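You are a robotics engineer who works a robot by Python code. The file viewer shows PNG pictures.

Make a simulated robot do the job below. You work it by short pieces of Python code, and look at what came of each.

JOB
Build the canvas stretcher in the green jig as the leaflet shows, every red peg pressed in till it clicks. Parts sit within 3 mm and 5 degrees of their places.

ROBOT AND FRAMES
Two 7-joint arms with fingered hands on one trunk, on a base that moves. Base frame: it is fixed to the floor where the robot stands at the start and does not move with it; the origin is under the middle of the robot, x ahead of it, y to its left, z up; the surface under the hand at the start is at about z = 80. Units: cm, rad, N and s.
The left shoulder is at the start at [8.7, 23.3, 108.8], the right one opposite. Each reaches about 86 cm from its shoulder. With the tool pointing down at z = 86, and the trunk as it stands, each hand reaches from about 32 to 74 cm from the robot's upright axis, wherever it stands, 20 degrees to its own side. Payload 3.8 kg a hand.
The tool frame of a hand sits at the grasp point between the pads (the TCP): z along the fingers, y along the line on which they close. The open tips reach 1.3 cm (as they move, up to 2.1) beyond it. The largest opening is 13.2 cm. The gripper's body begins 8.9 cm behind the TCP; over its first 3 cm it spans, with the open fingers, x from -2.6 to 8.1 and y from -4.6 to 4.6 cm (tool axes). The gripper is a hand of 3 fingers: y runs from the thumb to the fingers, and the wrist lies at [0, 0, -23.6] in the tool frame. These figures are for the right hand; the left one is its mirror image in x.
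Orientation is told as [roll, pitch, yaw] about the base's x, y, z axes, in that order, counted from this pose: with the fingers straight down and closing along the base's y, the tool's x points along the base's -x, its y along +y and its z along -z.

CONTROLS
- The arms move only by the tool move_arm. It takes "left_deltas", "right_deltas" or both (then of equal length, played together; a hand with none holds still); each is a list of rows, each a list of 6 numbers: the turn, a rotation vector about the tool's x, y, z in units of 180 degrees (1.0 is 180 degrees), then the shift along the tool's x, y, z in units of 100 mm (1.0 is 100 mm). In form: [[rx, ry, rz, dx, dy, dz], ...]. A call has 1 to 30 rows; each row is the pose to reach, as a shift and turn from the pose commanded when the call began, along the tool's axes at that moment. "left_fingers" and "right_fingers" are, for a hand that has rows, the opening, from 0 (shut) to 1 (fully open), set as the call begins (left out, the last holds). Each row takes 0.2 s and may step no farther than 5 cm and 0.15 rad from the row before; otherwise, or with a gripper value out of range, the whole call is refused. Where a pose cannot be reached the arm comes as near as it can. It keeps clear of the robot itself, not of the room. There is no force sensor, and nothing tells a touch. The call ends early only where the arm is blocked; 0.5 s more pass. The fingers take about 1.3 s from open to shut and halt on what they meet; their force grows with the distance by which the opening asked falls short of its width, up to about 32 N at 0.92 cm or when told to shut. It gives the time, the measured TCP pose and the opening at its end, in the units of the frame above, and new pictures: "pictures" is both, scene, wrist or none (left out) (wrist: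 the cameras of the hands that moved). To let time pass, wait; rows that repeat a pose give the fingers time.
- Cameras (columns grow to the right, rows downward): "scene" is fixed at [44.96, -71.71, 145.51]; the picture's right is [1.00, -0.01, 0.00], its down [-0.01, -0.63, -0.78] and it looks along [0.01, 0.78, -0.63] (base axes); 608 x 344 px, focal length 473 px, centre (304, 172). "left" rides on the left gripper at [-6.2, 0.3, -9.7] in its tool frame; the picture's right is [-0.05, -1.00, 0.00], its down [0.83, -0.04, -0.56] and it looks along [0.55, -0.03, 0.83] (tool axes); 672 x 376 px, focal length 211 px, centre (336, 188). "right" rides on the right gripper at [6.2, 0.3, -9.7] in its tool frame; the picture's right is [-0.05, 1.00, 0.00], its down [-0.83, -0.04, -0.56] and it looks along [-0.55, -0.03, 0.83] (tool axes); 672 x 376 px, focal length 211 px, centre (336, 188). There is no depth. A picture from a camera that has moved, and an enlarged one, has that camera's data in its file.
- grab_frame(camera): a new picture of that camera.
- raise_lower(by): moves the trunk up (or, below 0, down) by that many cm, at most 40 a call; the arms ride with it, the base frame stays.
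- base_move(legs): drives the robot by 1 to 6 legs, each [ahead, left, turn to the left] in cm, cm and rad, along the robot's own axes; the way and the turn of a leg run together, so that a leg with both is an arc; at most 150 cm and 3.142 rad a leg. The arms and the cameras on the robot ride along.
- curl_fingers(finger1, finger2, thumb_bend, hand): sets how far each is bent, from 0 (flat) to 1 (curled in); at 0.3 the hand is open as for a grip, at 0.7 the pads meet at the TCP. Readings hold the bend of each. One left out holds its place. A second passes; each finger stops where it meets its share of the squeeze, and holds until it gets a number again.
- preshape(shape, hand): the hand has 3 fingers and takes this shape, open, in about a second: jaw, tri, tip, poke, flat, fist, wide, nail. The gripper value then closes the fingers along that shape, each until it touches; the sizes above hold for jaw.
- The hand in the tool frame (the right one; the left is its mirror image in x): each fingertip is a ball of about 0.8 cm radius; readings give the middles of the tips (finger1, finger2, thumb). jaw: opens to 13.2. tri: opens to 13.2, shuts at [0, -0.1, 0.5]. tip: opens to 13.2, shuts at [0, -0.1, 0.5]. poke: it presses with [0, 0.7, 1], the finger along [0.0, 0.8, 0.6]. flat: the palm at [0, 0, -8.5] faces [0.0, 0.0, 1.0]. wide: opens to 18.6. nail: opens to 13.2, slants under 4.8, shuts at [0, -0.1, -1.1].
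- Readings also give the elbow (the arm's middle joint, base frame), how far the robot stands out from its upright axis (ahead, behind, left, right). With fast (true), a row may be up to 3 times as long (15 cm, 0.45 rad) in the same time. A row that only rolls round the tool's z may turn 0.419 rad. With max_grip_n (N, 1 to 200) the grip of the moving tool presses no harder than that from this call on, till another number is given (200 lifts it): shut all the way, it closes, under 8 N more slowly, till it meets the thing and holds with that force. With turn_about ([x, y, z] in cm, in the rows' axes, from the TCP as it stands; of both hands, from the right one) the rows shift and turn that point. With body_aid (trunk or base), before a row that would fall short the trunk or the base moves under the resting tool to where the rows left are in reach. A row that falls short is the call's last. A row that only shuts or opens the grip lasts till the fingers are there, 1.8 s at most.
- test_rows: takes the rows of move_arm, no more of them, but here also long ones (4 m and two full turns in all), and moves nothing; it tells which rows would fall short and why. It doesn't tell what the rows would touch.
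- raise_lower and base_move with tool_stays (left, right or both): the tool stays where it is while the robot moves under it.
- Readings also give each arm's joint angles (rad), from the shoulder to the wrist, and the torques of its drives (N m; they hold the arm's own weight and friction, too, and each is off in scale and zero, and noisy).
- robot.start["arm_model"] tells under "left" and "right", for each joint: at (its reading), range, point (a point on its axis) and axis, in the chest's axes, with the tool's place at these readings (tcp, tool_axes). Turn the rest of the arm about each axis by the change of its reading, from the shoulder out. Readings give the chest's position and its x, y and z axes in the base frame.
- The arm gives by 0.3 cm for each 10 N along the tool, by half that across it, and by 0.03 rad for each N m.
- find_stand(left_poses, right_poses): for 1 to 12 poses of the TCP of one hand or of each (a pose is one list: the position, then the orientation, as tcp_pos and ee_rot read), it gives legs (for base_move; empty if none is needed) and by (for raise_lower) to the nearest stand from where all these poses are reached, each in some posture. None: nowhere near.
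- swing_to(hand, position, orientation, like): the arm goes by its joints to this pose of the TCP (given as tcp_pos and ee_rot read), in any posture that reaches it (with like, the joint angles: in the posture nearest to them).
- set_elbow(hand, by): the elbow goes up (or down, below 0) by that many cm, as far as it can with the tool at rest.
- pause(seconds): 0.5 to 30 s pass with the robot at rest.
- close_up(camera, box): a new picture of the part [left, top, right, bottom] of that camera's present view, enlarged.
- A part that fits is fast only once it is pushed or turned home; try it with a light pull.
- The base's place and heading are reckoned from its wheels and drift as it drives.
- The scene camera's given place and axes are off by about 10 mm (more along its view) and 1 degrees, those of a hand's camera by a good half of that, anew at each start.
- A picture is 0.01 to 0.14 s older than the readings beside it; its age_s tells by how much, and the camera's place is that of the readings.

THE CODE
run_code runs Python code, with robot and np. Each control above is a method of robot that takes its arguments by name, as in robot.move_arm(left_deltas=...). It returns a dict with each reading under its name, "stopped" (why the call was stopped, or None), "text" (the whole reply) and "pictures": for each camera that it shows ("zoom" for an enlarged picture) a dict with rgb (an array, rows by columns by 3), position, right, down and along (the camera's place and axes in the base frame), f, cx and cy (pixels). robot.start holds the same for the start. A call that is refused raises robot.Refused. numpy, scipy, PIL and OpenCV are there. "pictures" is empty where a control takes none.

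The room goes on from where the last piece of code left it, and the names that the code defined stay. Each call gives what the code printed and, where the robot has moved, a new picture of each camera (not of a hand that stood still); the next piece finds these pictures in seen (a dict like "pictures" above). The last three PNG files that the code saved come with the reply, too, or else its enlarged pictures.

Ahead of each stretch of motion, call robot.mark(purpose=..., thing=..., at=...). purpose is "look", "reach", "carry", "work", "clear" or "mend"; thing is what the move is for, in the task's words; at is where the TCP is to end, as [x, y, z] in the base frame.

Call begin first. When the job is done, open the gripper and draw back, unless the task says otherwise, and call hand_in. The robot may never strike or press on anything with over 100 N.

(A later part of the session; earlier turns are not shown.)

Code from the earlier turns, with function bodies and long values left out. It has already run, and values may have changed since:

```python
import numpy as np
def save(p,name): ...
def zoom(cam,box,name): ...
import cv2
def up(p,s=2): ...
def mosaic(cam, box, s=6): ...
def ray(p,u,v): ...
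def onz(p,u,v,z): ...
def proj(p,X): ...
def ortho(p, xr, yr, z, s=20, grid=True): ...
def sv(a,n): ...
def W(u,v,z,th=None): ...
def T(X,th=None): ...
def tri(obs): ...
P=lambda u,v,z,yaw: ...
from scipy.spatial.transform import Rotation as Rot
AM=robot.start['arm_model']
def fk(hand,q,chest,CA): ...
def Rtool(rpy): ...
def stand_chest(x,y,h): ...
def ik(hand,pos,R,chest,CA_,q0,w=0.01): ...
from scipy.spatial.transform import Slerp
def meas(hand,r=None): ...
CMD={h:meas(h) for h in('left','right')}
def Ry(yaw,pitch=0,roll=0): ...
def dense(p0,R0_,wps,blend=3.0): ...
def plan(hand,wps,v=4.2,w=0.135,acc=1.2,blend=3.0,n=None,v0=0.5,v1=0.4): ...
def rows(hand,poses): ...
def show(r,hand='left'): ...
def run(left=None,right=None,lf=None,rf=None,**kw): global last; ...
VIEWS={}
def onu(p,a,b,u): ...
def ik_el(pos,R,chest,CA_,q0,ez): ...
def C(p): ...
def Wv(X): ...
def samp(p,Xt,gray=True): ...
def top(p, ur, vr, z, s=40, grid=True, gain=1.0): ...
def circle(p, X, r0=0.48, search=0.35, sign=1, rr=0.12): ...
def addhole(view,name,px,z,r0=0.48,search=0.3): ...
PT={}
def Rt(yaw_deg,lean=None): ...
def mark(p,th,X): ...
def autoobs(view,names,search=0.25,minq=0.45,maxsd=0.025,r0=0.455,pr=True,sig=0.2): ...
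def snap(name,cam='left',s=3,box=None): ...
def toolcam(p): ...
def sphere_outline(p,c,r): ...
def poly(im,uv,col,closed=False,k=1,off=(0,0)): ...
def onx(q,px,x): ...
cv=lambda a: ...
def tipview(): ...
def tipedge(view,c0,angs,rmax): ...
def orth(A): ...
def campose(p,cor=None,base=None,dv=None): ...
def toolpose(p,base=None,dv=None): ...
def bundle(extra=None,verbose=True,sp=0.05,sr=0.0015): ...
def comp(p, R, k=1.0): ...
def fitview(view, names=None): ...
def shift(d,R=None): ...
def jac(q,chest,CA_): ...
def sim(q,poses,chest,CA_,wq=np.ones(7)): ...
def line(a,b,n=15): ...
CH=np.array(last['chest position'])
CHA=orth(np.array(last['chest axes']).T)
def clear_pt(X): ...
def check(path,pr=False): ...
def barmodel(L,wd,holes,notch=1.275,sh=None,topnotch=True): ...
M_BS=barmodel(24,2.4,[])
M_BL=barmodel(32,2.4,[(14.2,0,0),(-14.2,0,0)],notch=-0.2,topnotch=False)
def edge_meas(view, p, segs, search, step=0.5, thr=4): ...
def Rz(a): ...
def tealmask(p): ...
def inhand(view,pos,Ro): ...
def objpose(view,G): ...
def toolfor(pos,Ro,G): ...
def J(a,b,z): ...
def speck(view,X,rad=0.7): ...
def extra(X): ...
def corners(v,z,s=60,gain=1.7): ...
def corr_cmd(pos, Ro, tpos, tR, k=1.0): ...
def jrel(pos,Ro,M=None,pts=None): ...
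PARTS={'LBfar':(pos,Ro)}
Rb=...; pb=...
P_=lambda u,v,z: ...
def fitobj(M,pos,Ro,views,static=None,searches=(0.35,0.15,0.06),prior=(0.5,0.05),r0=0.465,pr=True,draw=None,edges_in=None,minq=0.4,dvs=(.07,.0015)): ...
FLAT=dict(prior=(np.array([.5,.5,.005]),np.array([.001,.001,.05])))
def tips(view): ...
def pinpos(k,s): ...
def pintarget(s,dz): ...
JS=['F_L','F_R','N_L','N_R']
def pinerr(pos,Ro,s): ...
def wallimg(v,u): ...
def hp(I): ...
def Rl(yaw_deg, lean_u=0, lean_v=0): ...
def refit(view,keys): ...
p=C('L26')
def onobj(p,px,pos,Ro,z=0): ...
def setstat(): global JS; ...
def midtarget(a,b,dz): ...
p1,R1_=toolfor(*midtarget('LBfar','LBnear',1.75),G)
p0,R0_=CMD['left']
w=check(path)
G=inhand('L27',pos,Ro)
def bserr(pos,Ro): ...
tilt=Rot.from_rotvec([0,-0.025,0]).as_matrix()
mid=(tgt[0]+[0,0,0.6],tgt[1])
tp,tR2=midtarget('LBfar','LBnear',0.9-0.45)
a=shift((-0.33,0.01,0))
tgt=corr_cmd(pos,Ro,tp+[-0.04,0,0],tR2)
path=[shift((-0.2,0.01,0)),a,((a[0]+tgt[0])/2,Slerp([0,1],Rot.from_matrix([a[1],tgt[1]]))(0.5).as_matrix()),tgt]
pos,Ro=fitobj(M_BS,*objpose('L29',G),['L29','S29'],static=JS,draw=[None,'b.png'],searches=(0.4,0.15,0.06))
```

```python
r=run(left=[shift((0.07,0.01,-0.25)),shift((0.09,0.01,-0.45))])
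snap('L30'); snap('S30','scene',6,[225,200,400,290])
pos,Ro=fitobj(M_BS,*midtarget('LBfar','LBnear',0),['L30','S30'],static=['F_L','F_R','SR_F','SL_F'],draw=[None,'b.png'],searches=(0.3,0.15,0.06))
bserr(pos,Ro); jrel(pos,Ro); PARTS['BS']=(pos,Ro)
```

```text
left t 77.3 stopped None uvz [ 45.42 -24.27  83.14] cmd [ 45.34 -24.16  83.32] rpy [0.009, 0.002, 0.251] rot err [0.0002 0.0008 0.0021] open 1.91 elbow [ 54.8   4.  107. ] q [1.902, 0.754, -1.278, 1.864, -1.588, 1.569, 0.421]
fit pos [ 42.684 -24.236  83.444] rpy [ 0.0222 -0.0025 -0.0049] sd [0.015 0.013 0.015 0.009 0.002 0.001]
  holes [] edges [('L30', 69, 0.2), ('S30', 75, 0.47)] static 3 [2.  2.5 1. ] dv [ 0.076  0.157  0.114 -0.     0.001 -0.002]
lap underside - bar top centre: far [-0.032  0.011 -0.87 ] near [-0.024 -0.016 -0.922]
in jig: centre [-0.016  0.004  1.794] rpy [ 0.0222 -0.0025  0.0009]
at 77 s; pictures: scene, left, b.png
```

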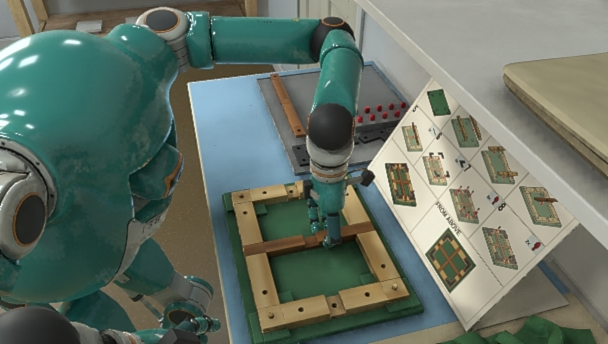

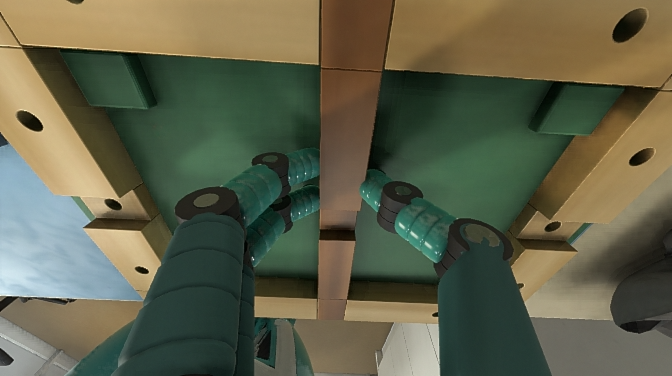

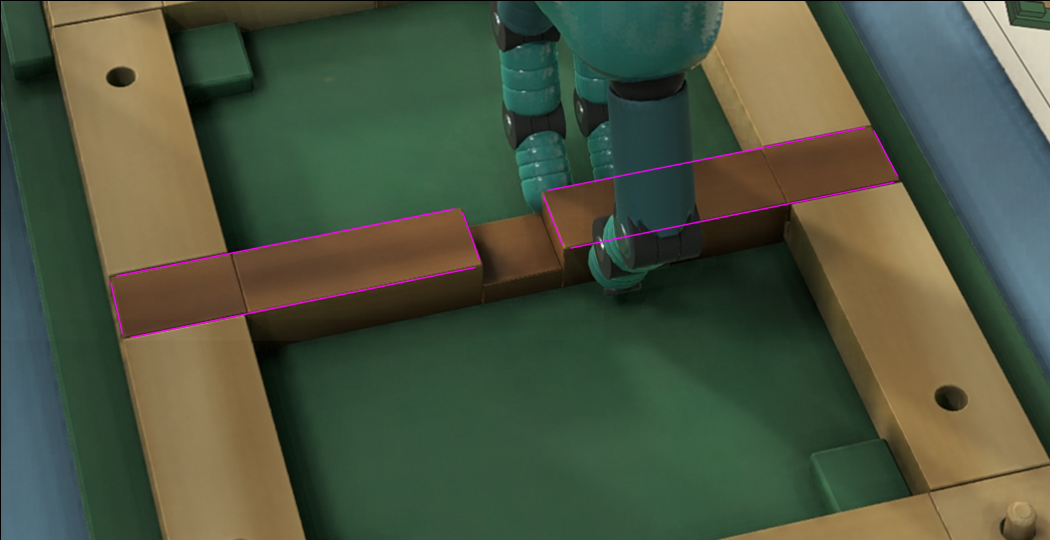

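```python
snap('ST30','scene',6,[255,60,400,180])
pb,Rb=fitobj(M_BL,pb,Rb,['ST30'],searches=(0.3,0.15,0.06),**FLAT)
yw=np.degrees(np.arctan2(Rb[1,0],Rb[0,0])); g=pb+Rb@[3.7,0,0]
hov=W(g[0],g[1],84.2)
p0,R0_=CMD['left']
path=[CMD['left']]+plan('left',[(p0+[0,0,4.2],R0_),(W(51,0,87.6),Rt(45)),(hov+[0,0,2.5],Rt(yw)),(hov,Rt(yw))],blend=[2.5,8,2.5])
w=check(path); assert min(w['shelf'],w['bracket'])>1 and w['err']<0.1
mark('reach','long brace',hov+[0,0,-1.85])
r=run(left=path,lf=3.6/13.2)
snap('L31'); snap('S31','scene',6,[255,60,400,180]); snap('SJ31','scene',6,[210,160,440,344])
refit('SJ31',['LBfar','LBnear','SBleft','SBright']); setstat()
PARTS['BS']=fitobj(M_BS,np.r_[pos[:2],83.44],Rz(-0.005),['SJ31'],searches=(0.15,0.06),**FLAT); jrel(*PARTS['BS'])
tips('L31'); print(g)
```

```text
fit pos [50.31  25.192 82.536] rpy [0.0001 0.0002 1.5517] sd [0.007 0.018 0.005 0.001 0.001 0.001]
  holes [('ST30', 14.2, 0.0, 0.7), ('ST30', -14.2, 0.0, 0.3)] edges [('ST30', 109, 0.12)] static 0 [] dv []
check 18 {'shelf': 3.3, 'bracket': 9.7, 'leaflet': 10.6, 'wall': 23.5, 'joint': 0.07, 'err': 0} end elbow [ 26.4  39.6 122.1] [ 1.53  2.47 -1.57  2.24 -1.3   1.04  0.51]
left t 82.1 stopped None uvz [50.47 29.07 84.25] cmd [50.38 28.89 84.2 ] rpy [0.001, -0.002, 1.798] rot err [ 0.0017  0.0014 -0.0037] open 3.67 elbow [ 26.4  39.6 121.7] q [1.564, 2.468, -1.583, 2.234, -1.314, 1.065, 0.511]
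LBfar in jig: centre [10.219  0.041  1.79 ] rpy [-0.0001 -0.0001  1.57  ] [10.23 14.24  1.79] [ 10.21 -14.16   1.79]
LBnear in jig: centre [-10.269   0.012   1.79 ] rpy [-0.     -0.0002  1.5704] [-10.26  14.21   1.79] [-10.27 -14.19   1.79]
SBleft in jig: centre [-0.005 14.205  1.79 ] rpy [-0.0002  0.0001 -0.0025] [10.19 14.18  1.79] [-10.21  14.23   1.79]
SBright in jig: centre [ -0.019 -14.157   1.79 ] rpy [-0.0004  0.0002 -0.0014] [ 10.18 -14.17   1.79] [-10.22 -14.14   1.79]
fit pos [ 42.663 -24.21   83.44 ] rpy [-0.0001 -0.0001  0.0009] sd [0.016 0.01  0.005 0.001 0.001 0.002]
  holes [] edges [('SJ31', 84, 0.31)] static 0 [] dv []
in jig: centre [-0.037  0.03   1.79 ] rpy [-0.0001 -0.0001  0.0067]
tool [50.47 29.07 84.25] tips [[47.96, 30.3, 83.7], [47.87, 27.9, 83.74], [53.12, 29.04, 83.86]]
[50.38100508 28.89168083 82.53526624]
at 82 s; pictures: scene, left, 959_zoom.png, 960_zoom.png, 961_zoom.png
```

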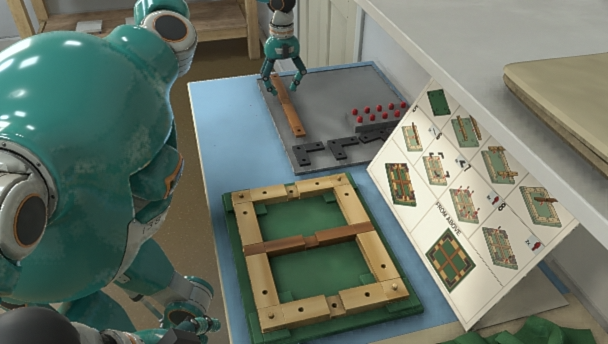

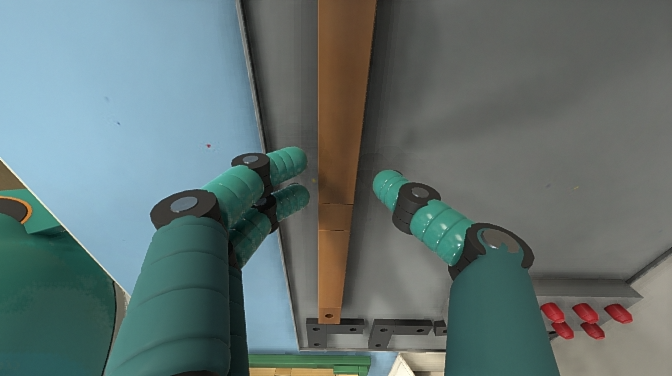

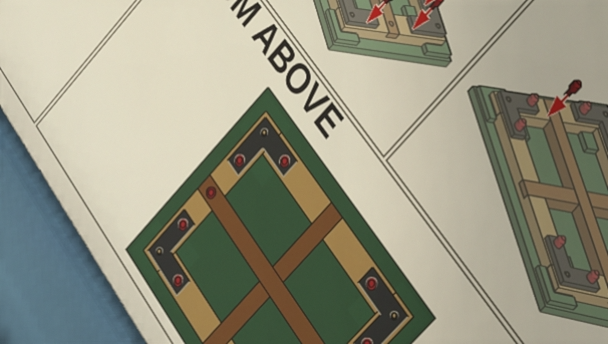

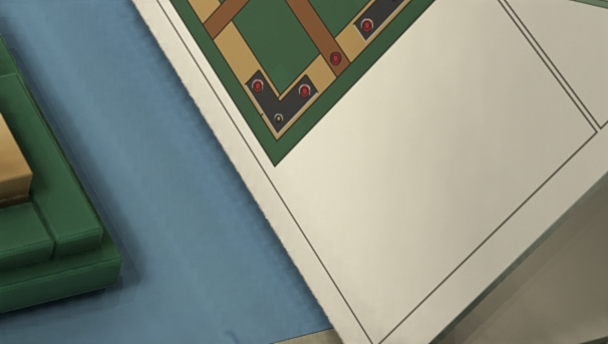

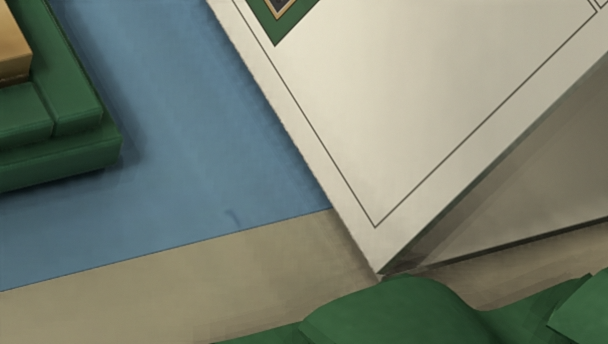

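```python
r=run(left=plan('left',[shift((-0.08,-0.12,-0.5)),shift((-0.08,-0.12,-1.88))],acc=0.4,v=0.8,blend=0.2))
r=run(left=[CMD['left']],lf=0); print(r['left_fingertips'])
snap('L32'); snap('S32','scene',6,[255,60,340,150])
pos,Ro=fitobj(M_BL,pb,Rb,['L32','S32'],static=['p1a','p1b','p1c','p2a','p2b','p2c'],searches=(0.4,0.15,0.06),prior=(0.5,0.05))
G=inhand('L32',pos,Ro); print(G[0].round(3),Rot.from_matrix(G[1]).as_euler('xyz').round(4))
assert 1.6<r['left_opening']<2.5
p1,R1_=toolfor(*midtarget('SBleft','SBright',2.0),G)
p0,R0_=CMD['left']
path=plan('left',[(p0+W(0.3,0,5.4),R0_),(W(50,2,88),R1_),(W(44.5,-14,88),R1_),(p1+[0,0,2.4],R1_),(p1,R1_)],blend=[2.5,8,5,2.0])
w=check(path); assert min(w['shelf'],w['bracket'])>1 and w['err']<0.1
mark('carry','long brace',p1)
r=run(left=path)
snap('L33'); snap('S33','scene',6,[260,165,370,330])
pos,Ro=fitobj(M_BL,*objpose('L33',G),['L33','S33'],static=JS,draw=['a.png','b.png'],searches=(0.5,0.3,0.15,0.06))
G=inhand('L33',pos,Ro); print(G[0].round(3),Rot.from_matrix(G[1]).as_euler('xyz').round(4))
def blerr(pos,Ro):
    print('lap underside - bar top centre: left',(pos+Ro@[14.2,0,-0.9]-PARTS['SBleft'][0]).round(3),'mid',(pos+Ro@[0,0,-0.9]-PARTS['BS'][0]).round(3),'right',(pos+Ro@[-14.2,0,-0.9]-PARTS['SBright'][0]).round(3))
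blerr(pos,Ro)
```

```text
left t 83.1 stopped None uvz [50.31 28.83 82.26] cmd [50.3  28.77 82.32] rpy [0.001, -0.002, 1.796] rot err [ 0.0017  0.0014 -0.0057] open 3.67 elbow [ 27.2  39.8 121.8] q [1.538, 2.435, -1.627, 2.243, -1.358, 0.998, 0.539]
left t 84.6 stopped None uvz [50.31 28.84 82.27] cmd [50.3  28.77 82.32] rpy [0.0, -0.002, 1.796] rot err [ 0.0019  0.0005 -0.0057] open 2.05 elbow [ 27.2  39.8 121.8] q [1.539, 2.435, -1.627, 2.243, -1.358, 0.998, 0.539]
[[-1.14, 1.8, 0.48], [1.2, 1.79, 0.49], [-0.04, -1.75, 0.25]]
fit pos [50.269 25.205 82.626] rpy [-0.0197 -0.0045  1.5489] sd [0.008 0.021 0.013 0.001 0.019 0.   ]
  holes [('L32', -14.2, 0.0, 0.8), ('S32', 14.2, 0.0, 0.4), ('S32', -14.2, 0.0, 0.1)] edges [('L32', 99, 0.2), ('S32', 98, 0.11)] static 6 [0.4 0.3 0.3 0.2 0.1 0.2] dv [ 0.033  0.082  0.05   0.001 -0.     0.001]
[ 3.707  0.004 -0.317] [3.1225 0.0014 3.1396]
check 17 {'shelf': 3.4, 'bracket': 10.0, 'leaflet': 13.9, 'wall': 23.5, 'joint': 0.08, 'err': 0} end elbow [ 55.5   6.8 107.8] [ 1.89  0.85 -1.22  2.06 -1.54  1.59  2.09]
left t 88.5 stopped None uvz [ 42.81 -20.43  84.86] cmd [ 42.72 -20.51  85.12] rpy [0.017, 0.001, 1.814] rot err [ 0.0009 -0.0019  0.0015] open 2.01 elbow [ 55.3   7.  108.3] q [1.902, 0.848, -1.239, 2.058, -1.539, 1.578, 2.087]
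fit pos [ 42.682 -24.18   85.18 ] rpy [-0.0082 -0.0095  1.5645] sd [0.007 0.012 0.023 0.002 0.015 0.   ]
  holes [('L33', -14.2, 0.0, 0.3), ('S33', -14.2, 0.0, 0.1)] edges [('L33', 98, 0.13), ('S33', 84, 0.12)] static 4 [0.3 0.1 0.2 0.2] dv [-0.096 -0.066  0.093  0.     0.    -0.001]
[ 3.715 -0.008 -0.225] [3.1164 0.0101 3.1401]
lap underside - bar top centre: left [0.002 0.062 0.976] mid [0.027 0.039 0.84 ] right [0.001 0.026 0.705]
at 88 s; pictures: scene, left, a.png, b.png
```

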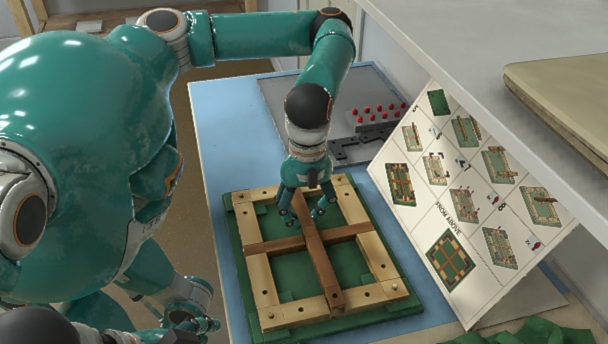

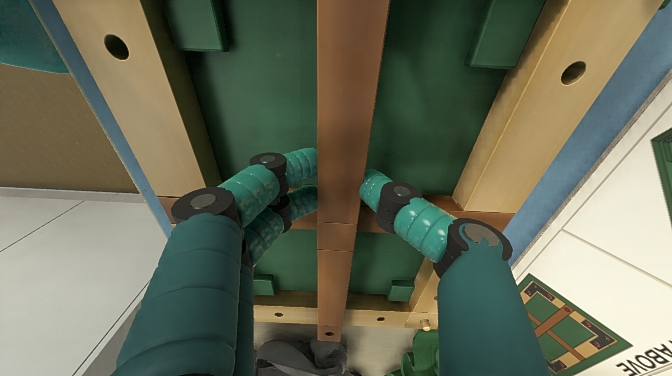

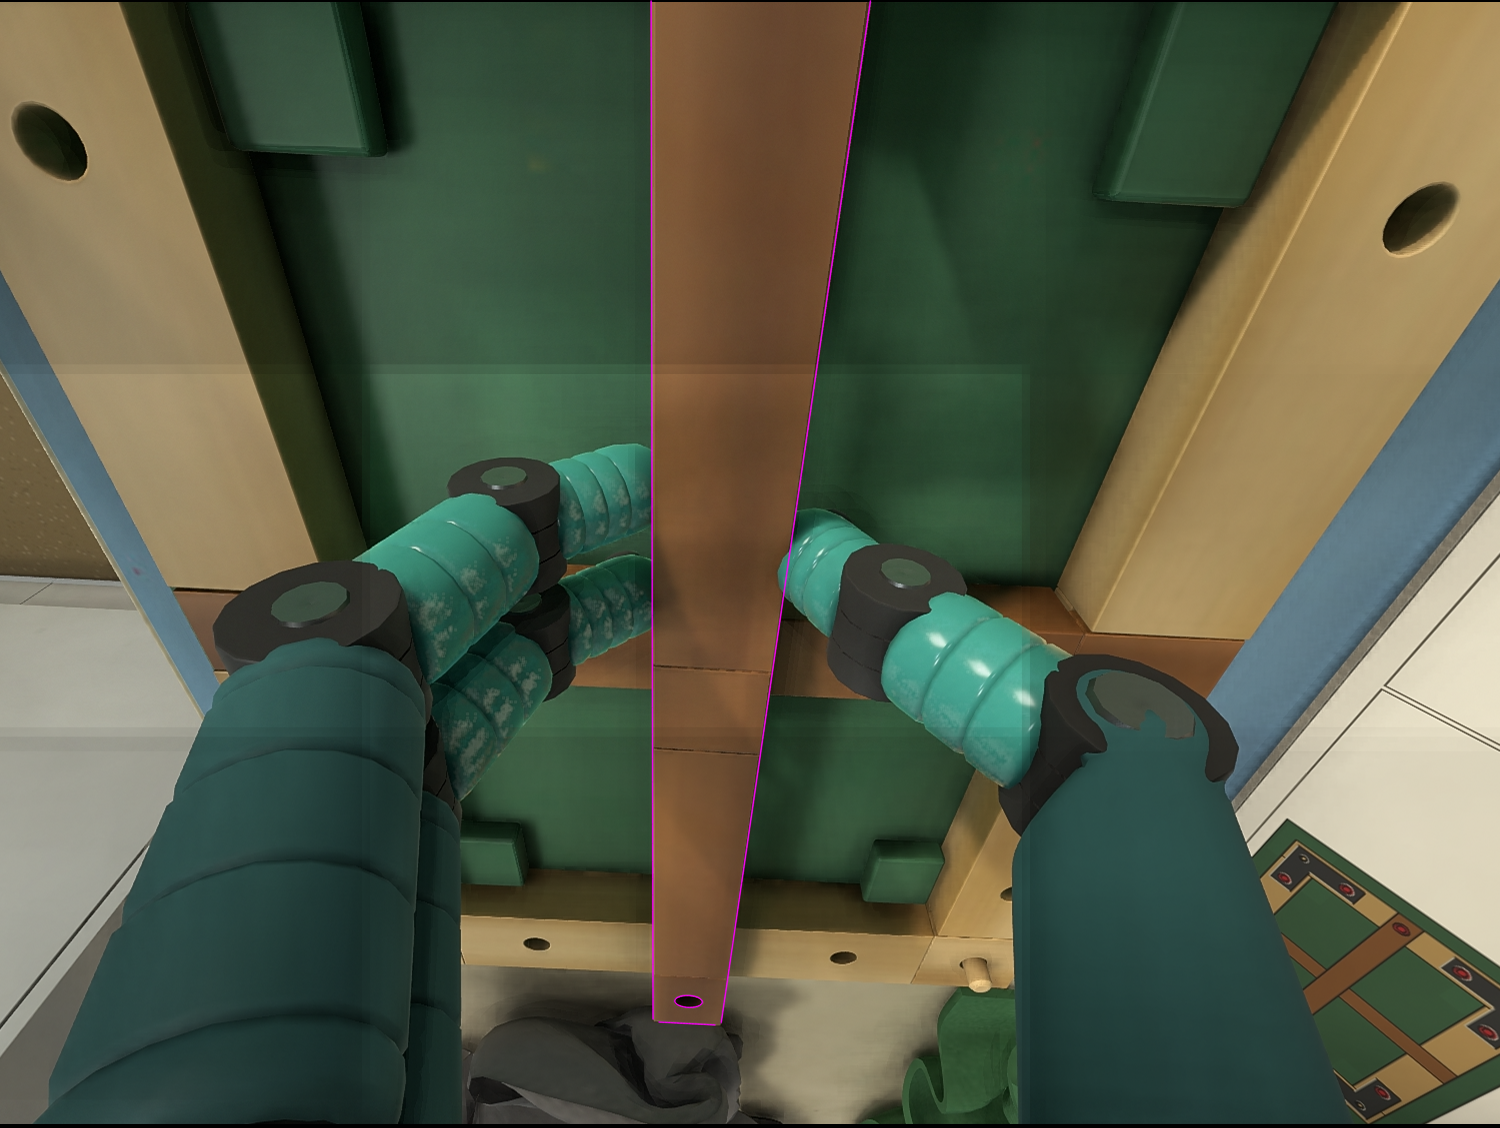

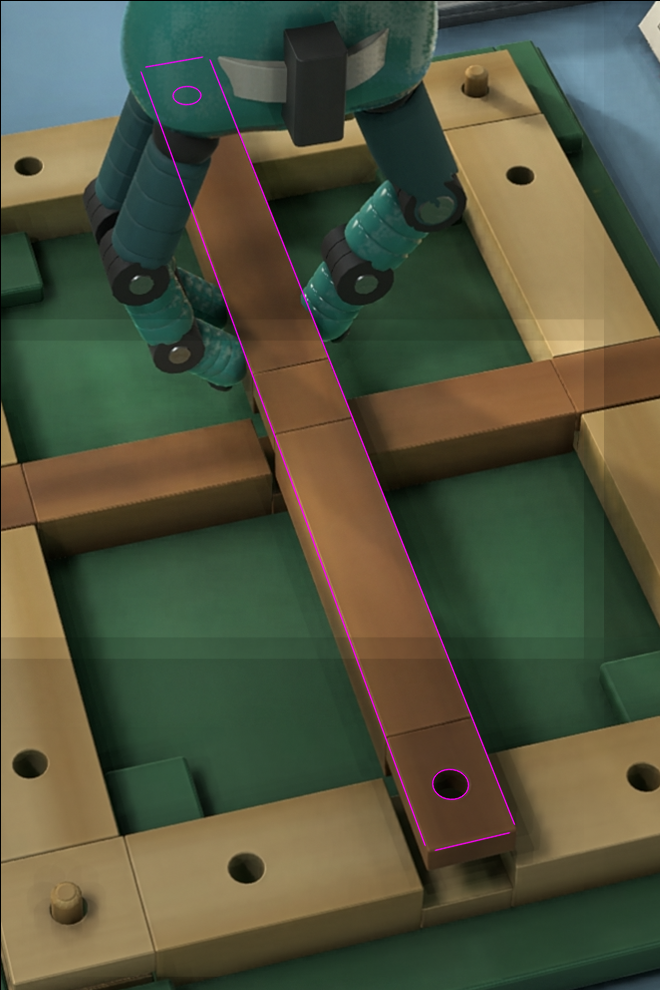

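```python
r=run(left=[shift((0,0.01,-0.3)),shift((0,0.01,-0.65)),shift((0,0.01,-0.85))])
snap('L34'); snap('S34','scene',6,[260,165,370,330])
pos,Ro=fitobj(M_BL,*objpose('L34',G),['L34','S34'],static=JS,draw=[None,'b.png'],searches=(0.3,0.15,0.06))
blerr(pos,Ro)
```

```text
left t 89.4 stopped None uvz [ 42.7  -20.56  84.15] cmd [ 42.72 -20.5   84.27] rpy [0.017, 0.002, 1.814] rot err [-0.     -0.0022  0.0015] open 2.01 elbow [ 55.3   6.6 107.2] q [1.888, 0.84, -1.25, 2.054, -1.559, 1.569, 2.087]
fit pos [ 42.646 -24.311  84.415] rpy [-0.0117 -0.0053  1.5642] sd [0.006 0.012 0.019 0.001 0.015 0.   ]
  holes [('L34', -14.2, 0.0, 0.4), ('S34', -14.2, 0.0, 0.4)] edges [('L34', 98, 0.13), ('S34', 91, 0.12)] static 4 [0.6 0.3 0.4 0.2] dv [-0.03  -0.039 -0.011  0.001  0.    -0.001]
lap underside - bar top centre: left [-0.026 -0.072  0.151] mid [-0.006 -0.096  0.075] right [-0.036 -0.109  0.   ]
at 89 s; pictures: scene, left, b.png
```

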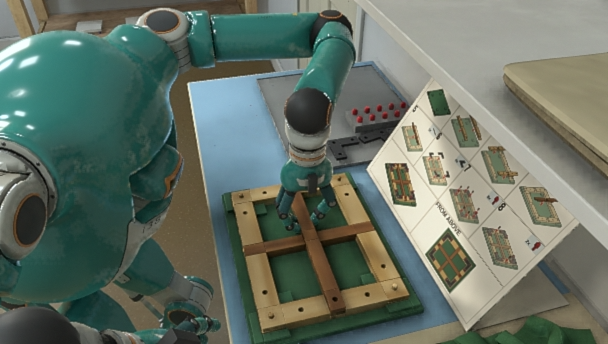

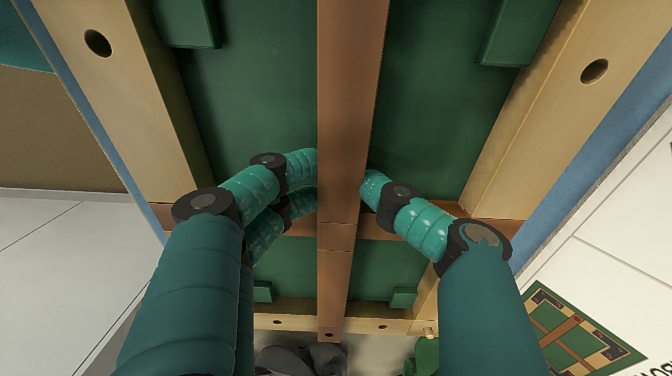

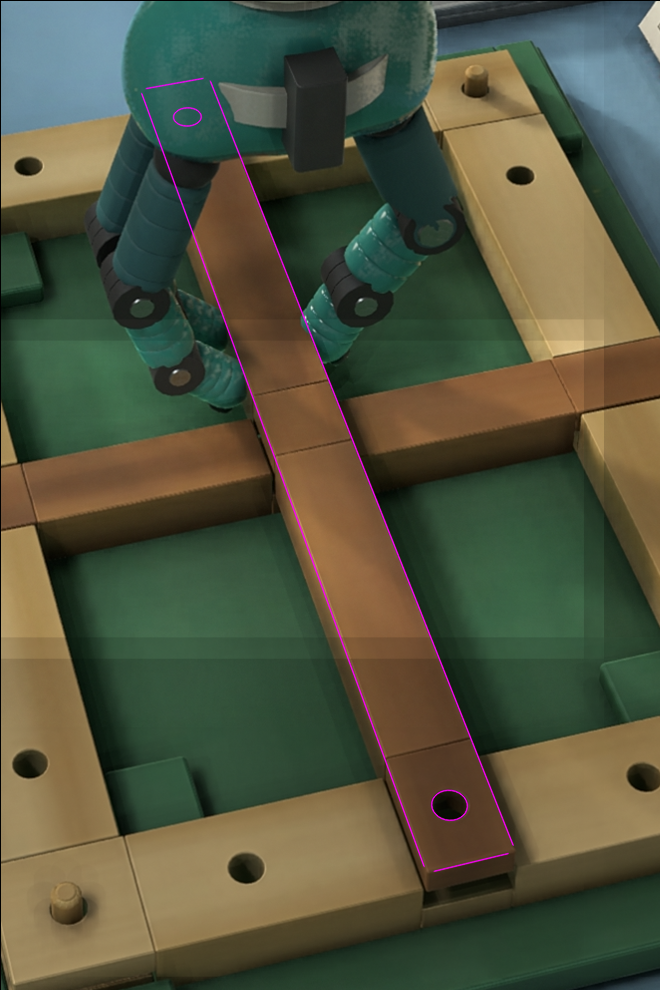

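```python
r=run(left=[shift((0.03,0.12,0.0)),shift((0.03,0.13,-0.05)),shift((0.03,0.13,-0.3))])
snap('L35'); snap('S35','scene',6,[260,165,370,330])
pos,Ro=fitobj(M_BL,*objpose('L35',G),['L35','S35'],static=JS,draw=[None,'b.png'],searches=(0.3,0.15,0.06))
blerr(pos,Ro)
```

```text
left t 90.5 stopped None uvz [ 42.78 -20.4   83.92] cmd [ 42.75 -20.37  83.97] rpy [0.017, 0.002, 1.814] rot err [-0.     -0.0022  0.0015] open 2.01 elbow [ 55.5   7.  107.3] q [1.881, 0.845, -1.251, 2.059, -1.566, 1.564, 2.086]
fit pos [ 42.753 -24.116  84.181] rpy [-0.0131  0.0098  1.5656] sd [0.006 0.012 0.02  0.001 0.014 0.   ]
  holes [('L35', -14.2, 0.0, 0.1), ('S35', -14.2, 0.0, 0.3)] edges [('L35', 96, 0.11), ('S35', 94, 0.11)] static 4 [0.4 0.4 0.3 0.2] dv [-0.014 -0.014 -0.067 -0.    -0.    -0.001]
lap underside - bar top centre: left [ 0.062  0.109 -0.298] mid [ 0.102  0.085 -0.159] right [ 0.092  0.072 -0.02 ]
at 90 s; pictures: scene, b.png
```

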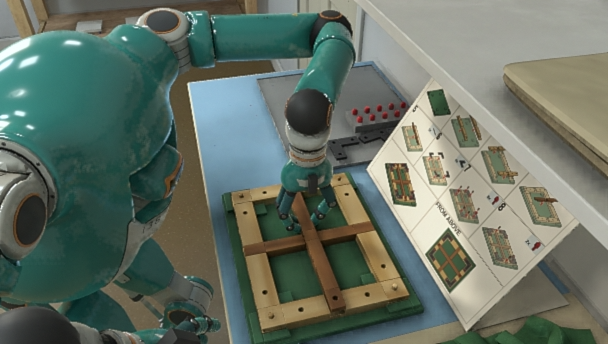

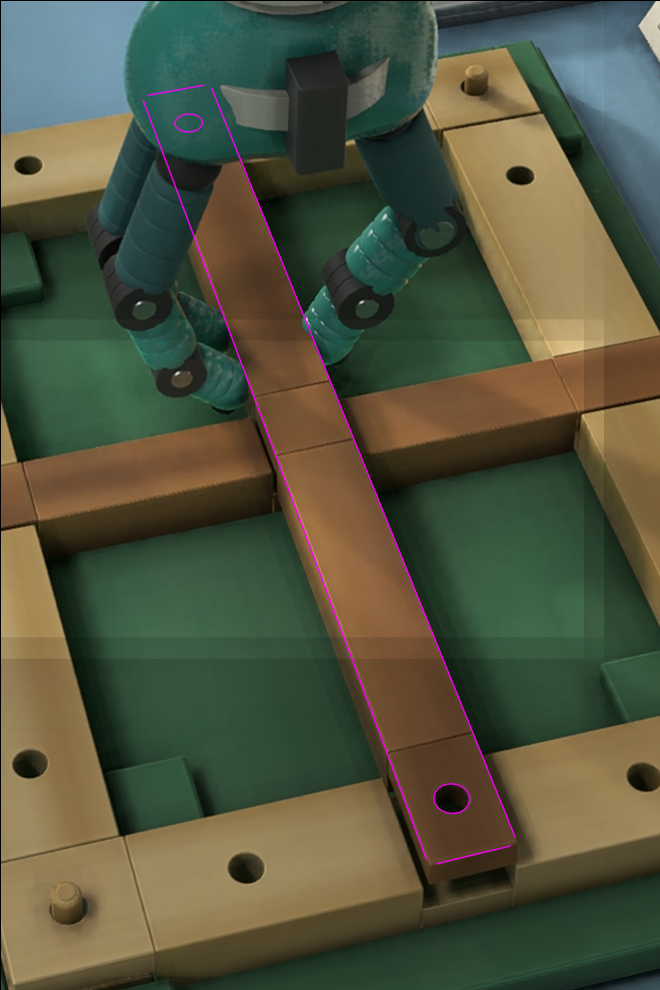

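```python
r=run(left=[shift((-0.07,-0.04,0.0)),shift((-0.08,-0.05,-0.05)),shift((-0.08,-0.05,-0.22))])
snap('L36'); snap('S36','scene',6,[260,165,370,330])
pos,Ro=fitobj(M_BL,pos+[-.07,-.04,-.25],Rz(1.565),['L36','S36'],static=JS,draw=[None,'b.png'],searches=(0.3,0.15,0.06))
blerr(pos,Ro)
```

```text
left t 91.4 stopped None uvz [ 42.78 -20.5   83.58] cmd [ 42.67 -20.42  83.75] rpy [0.017, 0.004, 1.815] rot err [-0.002  -0.0026  0.0025] open 2.01 elbow [ 55.3   6.6 107.5] q [1.878, 0.845, -1.255, 2.059, -1.573, 1.562, 2.086]
fit pos [ 42.759 -24.111  84.011] rpy [-0.0126  0.0237  1.5659] sd [0.006 0.012 0.02  0.001 0.014 0.   ]
  holes [('L36', -14.2, 0.0, 0.1), ('S36', -14.2, 0.0, 0.3)] edges [('L36', 96, 0.12), ('S36', 93, 0.11)] static 4 [0.6 0.4 0.3 0.2] dv [-0.036  0.087  0.053  0.001  0.    -0.001]
lap underside - bar top centre: left [ 0.063  0.099 -0.665] mid [ 0.108  0.078 -0.329] right [0.103 0.068 0.008]
at 91 s; pictures: scene, b.png
```

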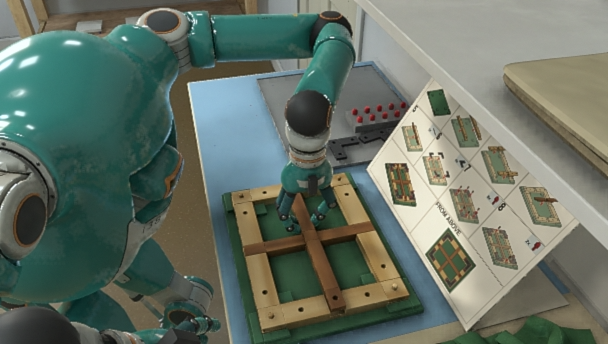

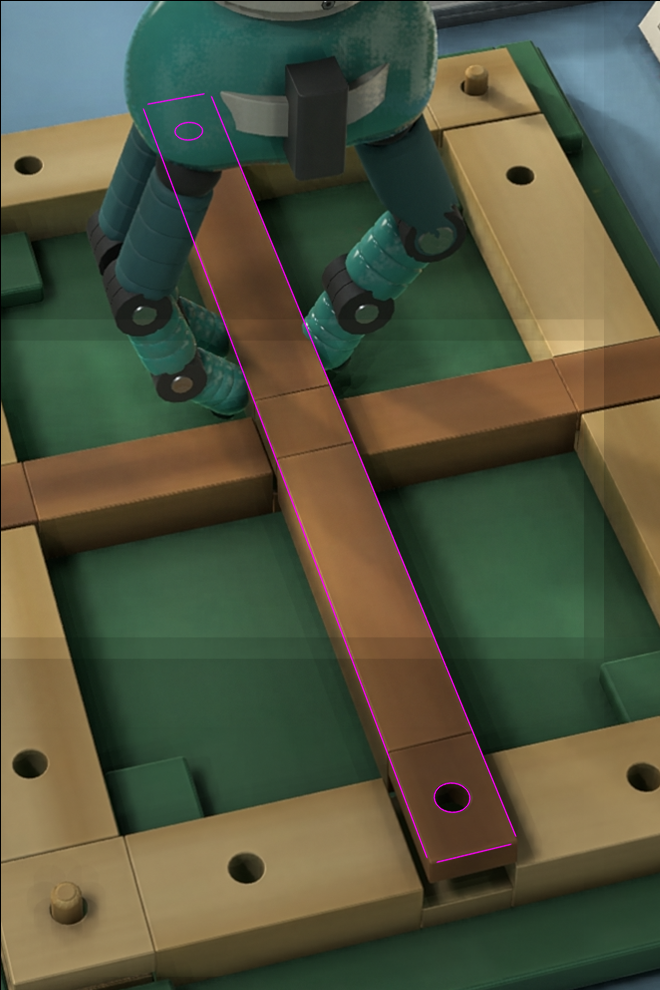

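```python
Rn=Rz(-0.004)@CMD['left'][1]
r=run(left=[shift((-0.1,-0.03,0.04),Rn),shift((-0.12,-0.04,0.02),Rn)])
snap('L37'); snap('S37','scene',6,[260,165,370,330])
pos,Ro=fitobj(M_BL,pos+[-.07,-.04,-.1],Ro,['L37','S37'],static=JS,draw=[None,'b.png'],searches=(0.5,0.3,0.15,0.06))
blerr(pos,Ro)
```

```text
left t 91.9 stopped None uvz [ 42.64 -20.56  83.66] cmd [ 42.55 -20.46  83.77] rpy [0.017, 0.002, 1.814] rot err [-0.     -0.0022  0.0055] open 2.01 elbow [ 55.2   6.7 107. ] q [1.88, 0.841, -1.253, 2.059, -1.571, 1.564, 2.089]
fit pos [ 42.638 -24.207  83.95 ] rpy [-0.011  -0.0124  1.5641] sd [0.006 0.012 0.019 0.001 0.015 0.   ]
  holes [('L37', -14.2, 0.0, 0.4), ('S37', -14.2, 0.0, 0.1)] edges [('L37', 92, 0.09), ('S37', 92, 0.13)] static 4 [0.4 0.6 0.1 0.2] dv [-0.019  0.081  0.046 -0.001 -0.    -0.001]
lap underside - bar top centre: left [-0.034  0.038 -0.214] mid [-0.015  0.015 -0.39 ] right [-0.046  0.002 -0.565]
at 92 s; pictures: scene, b.png
```

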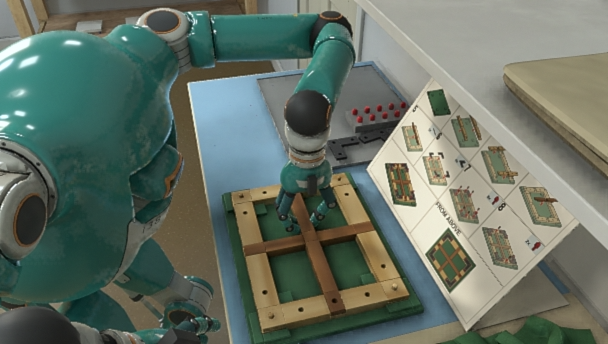

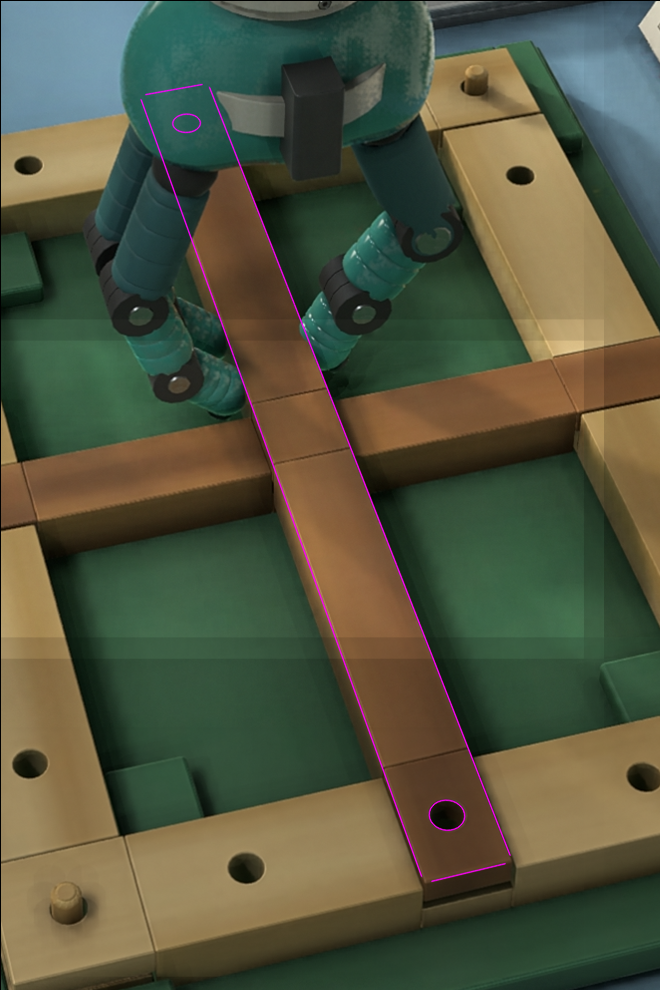

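```python
r=run(left=[shift((0.06,0.02,-0.3)),shift((0.08,0.03,-0.62))])
snap('L38'); snap('S38','scene',6,[260,165,370,330])
pos,Ro=fitobj(M_BL,*midtarget('SBleft','SBright',0),['L38','S38'],static=JS,draw=[None,'b.png'],searches=(0.3,0.15,0.06))
blerr(pos,Ro); jrel(pos,Ro); PARTS['BL']=(pos,Ro)
# side view of the fingertips in the plane x=const of the tool, from the scene camera
def sideview(sv_,hv,x,yr,zr,s=120):
    t,R=toolpose(VIEWS[hv]); ys=np.arange(yr[0],yr[1],1/s); zs=np.arange(zr[0],zr[1],1/s); Y,Z=np.meshgrid(ys,zs)
    X=t+np.stack([np.full_like(Y,x),Y,Z],-1)@R.T
    im=np.ascontiguousarray(np.clip(samp(C(sv_),T(X),False)*1.4,0,255).astype(np.uint8))
    for k in range(int(np.ceil(yr[0])),int(yr[1])+1): cv2.line(im,(int((k-yr[0])*s),0),(int((k-yr[0])*s),2000),(255,255,0),1); cv2.putText(im,str(k),(int((k-yr[0])*s)+2,12),0,.4,(255,255,0))
    for k in range(int(np.ceil(zr[0])),int(zr[1])+1): cv2.line(im,(0,int((k-zr[0])*s)),(2000,int((k-zr[0])*s)),(255,255,0),1); cv2.putText(im,str(k),(2,int((k-zr[0])*s)-2),0,.4,(255,255,0))
    return im
print(VIEWS['L9']['tips'])
sv(np.hstack([sideview('S9','L9',0,(-5.5,-1.5),(-3,2.2)),sideview('S9','L9',1.2,(1.5,5.5),(-3,2.2))]),'a.png')
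snap('ST38','scene',6,[280,95,420,180])
sv(np.vstack([top(C('L31'),(45,82),(-5,10),81.53,36,gain=1.5)[:,::1].transpose(1,0,2)[:0].reshape(0,1332,3),np.rot90(top(C('ST38'),(45,82),(-5,10),81.53,36,gain=1.8),-1),np.rot90(top(C('L3'),(45,82),(-5,10),81.53,36,gain=1.5),-1)]),'c.png')
```

```text
left t 92.8 stopped None uvz [ 42.66 -20.56  83.12] cmd [ 42.63 -20.43  83.15] rpy [0.02, -0.002, 1.809] rot err [0.0031 0.0017 0.0005] open 2.01 elbow [ 55.3   6.9 107.3] q [1.871, 0.838, -1.262, 2.054, -1.581, 1.557, 2.08]
fit pos [ 42.67  -24.202  83.429] rpy [-0.005   0.0007  1.5622] sd [0.006 0.012 0.02  0.001 0.016 0.   ]
  holes [('L38', -14.2, 0.0, 0.1), ('S38', -14.2, 0.0, 0.4)] edges [('L38', 90, 0.12), ('S38', 82, 0.15)] static 4 [0.2 0.5 0.3 0.4] dv [-0.001  0.069  0.004 -0.002 -0.002 -0.001]
lap underside - bar top centre: left [ 0.019  0.031 -0.921] mid [ 0.011  0.007 -0.911] right [-0.046 -0.006 -0.9  ]
in jig: centre [-0.031  0.038  1.779] rpy [-0.005   0.0007  1.568 ]
[[-1.17  3.16  0.51]
 [ 1.23  3.1   0.52]
 [ 0.03 -3.18  0.39]]
at 93 s; pictures: scene, left, b.png, a.png, c.png
```

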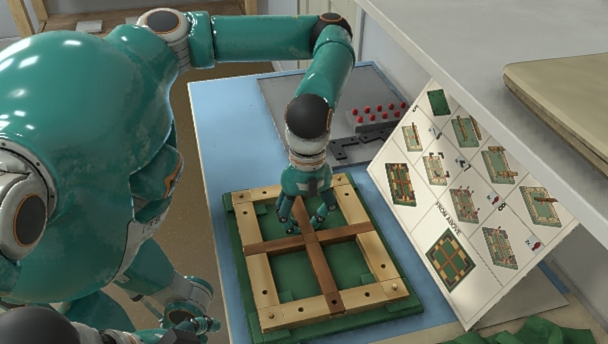

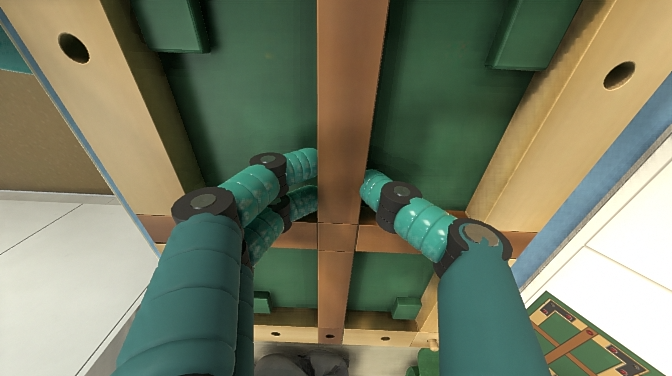

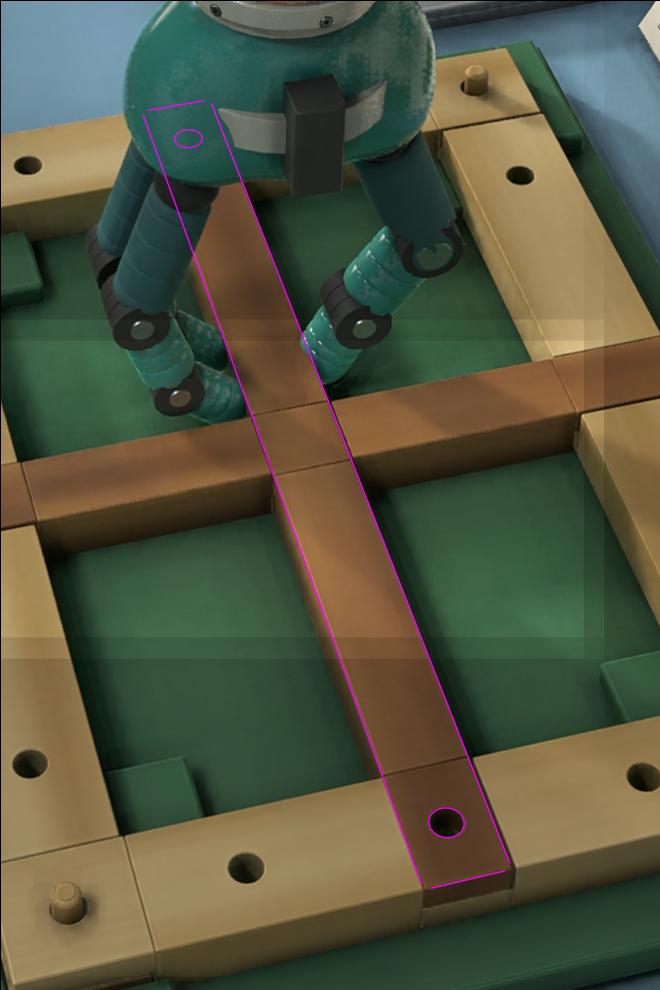

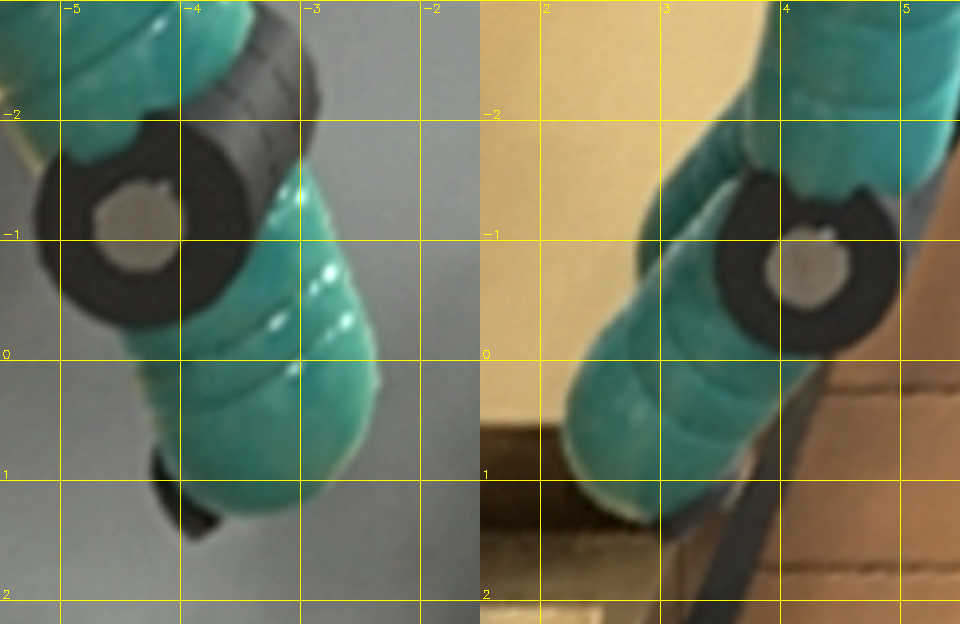

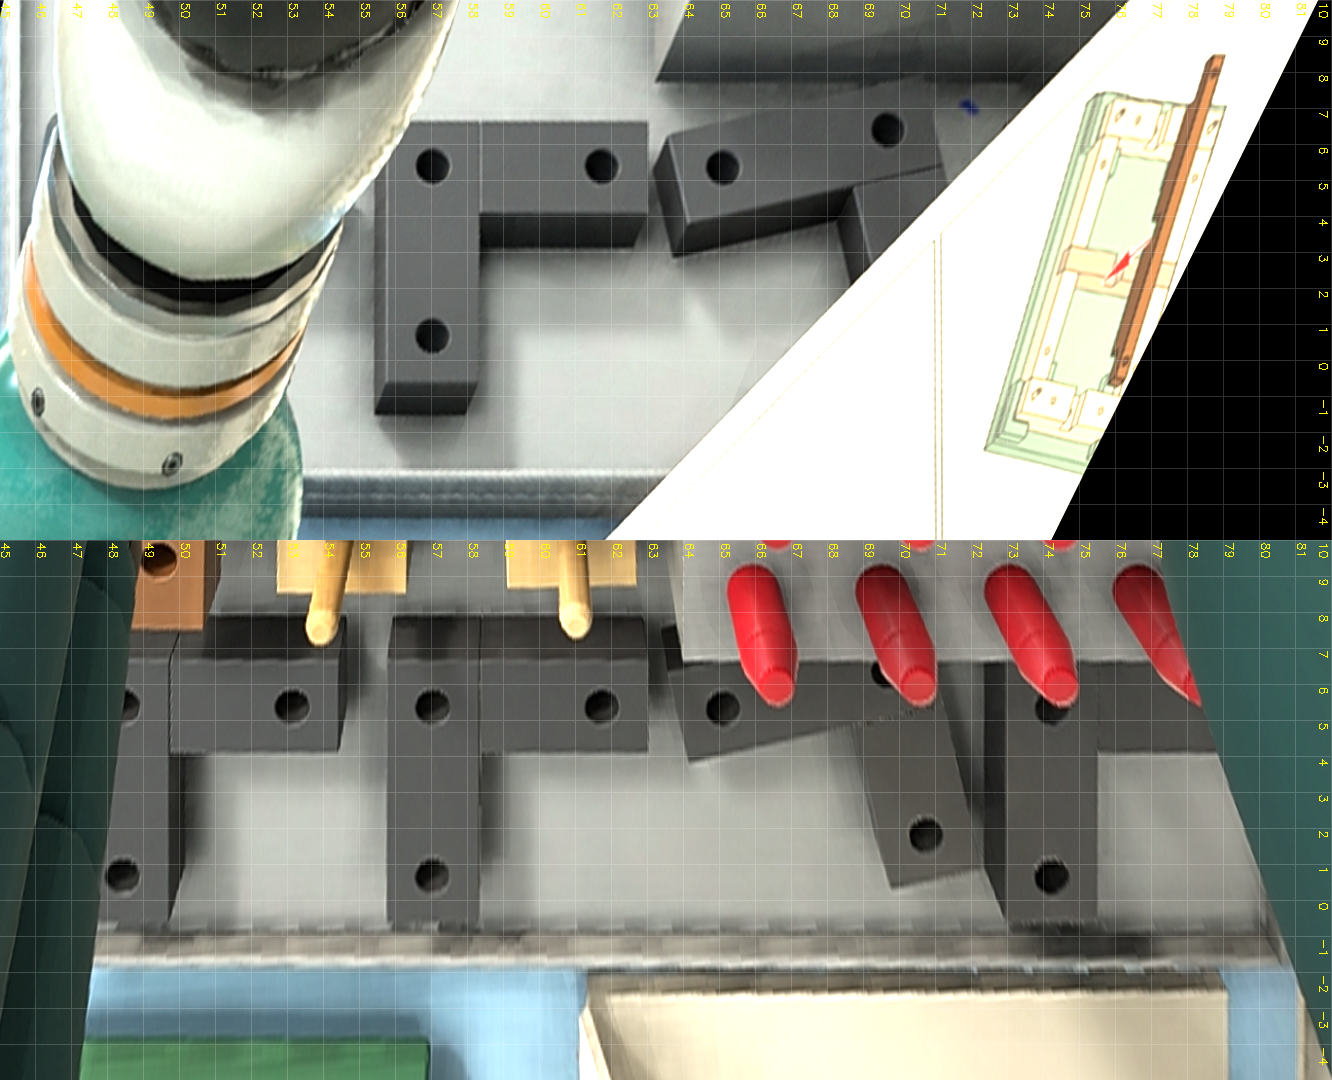

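```python
M_PL=dict(holes=np.array([(0,0,0),(4.7,0,0),(0,-4.7,0)],float),edges=np.array([((-1.1,1.3,0),(5.8,1.3,0)),((-1.3,1.1,0),(-1.3,-5.8,0)),((6,1.1,0),(6,-1.1,0)),((-1.1,-6,0),(1.1,-6,0)),((1.5,-1.3,0),(5.8,-1.3,0)),((1.3,-1.5,0),(1.3,-5.8,0))],float))
def Rg(yaw_deg,roll_deg=2):
    # roll_deg>0 lowers the thumb
    R=Rt(yaw_deg); return R@Rot.from_rotvec([-np.radians(roll_deg),0,0]).as_matrix()
print((Rg(0)@[0,-2.5,0])[2],'shoulder',T(CH+CHA@np.array(AM['left']['point'][1])).round(1))
hov=W(PT['p1c'][0]+2.6,PT['p1c'][1],83.6)
p0,R0_=CMD['left']
path=[CMD['left']]+plan('left',[(p0+[0,0,3.6],R0_),(hov+[0,0,3.0],Rg(0)),(hov,Rg(0))],blend=[2.5,2.5])
w=check(path); assert min(w['shelf'],w['bracket'])>1 and w['err']<0.1
mark('reach','first corner plate',hov+[0,0,-1.65])
r=run(left=path,lf=3.5/13.2)
snap('L39'); snap('S39','scene',6,[280,110,400,185]); snap('SJ39','scene',6,[210,160,440,344])
refit('SJ39',['LBfar','LBnear','SBleft','SBright']); setstat()
pos,Ro=fitobj(M_PL,PT['p1c'],Rz(0),['L39','S39'],static=JS+['p2a','p2b','p2c'],searches=(0.3,0.15,0.06),draw=['a.png','b.png'],prior=(np.array([.1,.1,.01]),np.array([.002,.002,.05])),r0=0.47)
tips('L39')
```

```text
-0.08724874175625241 shoulder [ 23.2  10.7 108.6]
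check 17 {'shelf': 3.8, 'bracket': 10.5, 'leaflet': 10.9, 'wall': 23.5, 'joint': 0.13, 'err': 0} end elbow [ 45.9  33.4 113.5] [ 1.54  1.76 -1.13  2.38 -1.5   1.39 -0.07]
left t 97.5 stopped None uvz [51.01  5.36 83.53] cmd [51.01  5.38 83.6 ] rpy [0.04, -0.004, 0.249] rot err [ 0.0059 -0.0026 -0.001 ] open 3.56 elbow [ 46.   33.4 113.4] q [1.506, 1.747, -1.089, 2.381, -1.506, 1.4, -0.066]
LBfar in jig: centre [10.219  0.04   1.79 ] rpy [-0.0001 -0.0001  1.5701] [10.23 14.24  1.79] [ 10.21 -14.16   1.79]
LBnear in jig: centre [-10.267   0.014   1.79 ] rpy [-0.     -0.0002  1.5703] [-10.26  14.21   1.79] [-10.27 -14.19   1.79]
SBleft in jig: centre [-0.013 14.271  1.79 ] rpy [-0.0003  0.0001  0.0008] [10.19 14.28  1.79] [-10.21  14.26   1.79]
SBright in jig: centre [ -0.02  -14.156   1.79 ] rpy [-0.0004  0.0001 -0.0014] [ 10.18 -14.17   1.79] [-10.22 -14.14   1.79]
fit pos [48.403  5.378 81.536] rpy [-0.0005 -0.0007 -0.0008] sd [0.008 0.01  0.007 0.002 0.002 0.002]
  holes [('L39', 0.0, 0.0, 0.4), ('L39', 4.7, 0.0, 0.5), ('S39', 0.0, 0.0, 0.6), ('S39', 0.0, -4.7, 0.4)] edges [('L39', 29, 0.8), ('S39', 30, 0.19)] static 3 [0.1 1.8 1.5] dv [ 0.079  0.14   0.033 -0.     0.001  0.001]
tool [51.12  5.47 83.56] tips [[52.35, 7.96, 83.19], [49.99, 8.02, 83.11], [51.15, 2.85, 83.01]]
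at 97 s; pictures: scene, left, a.png, b.png
```

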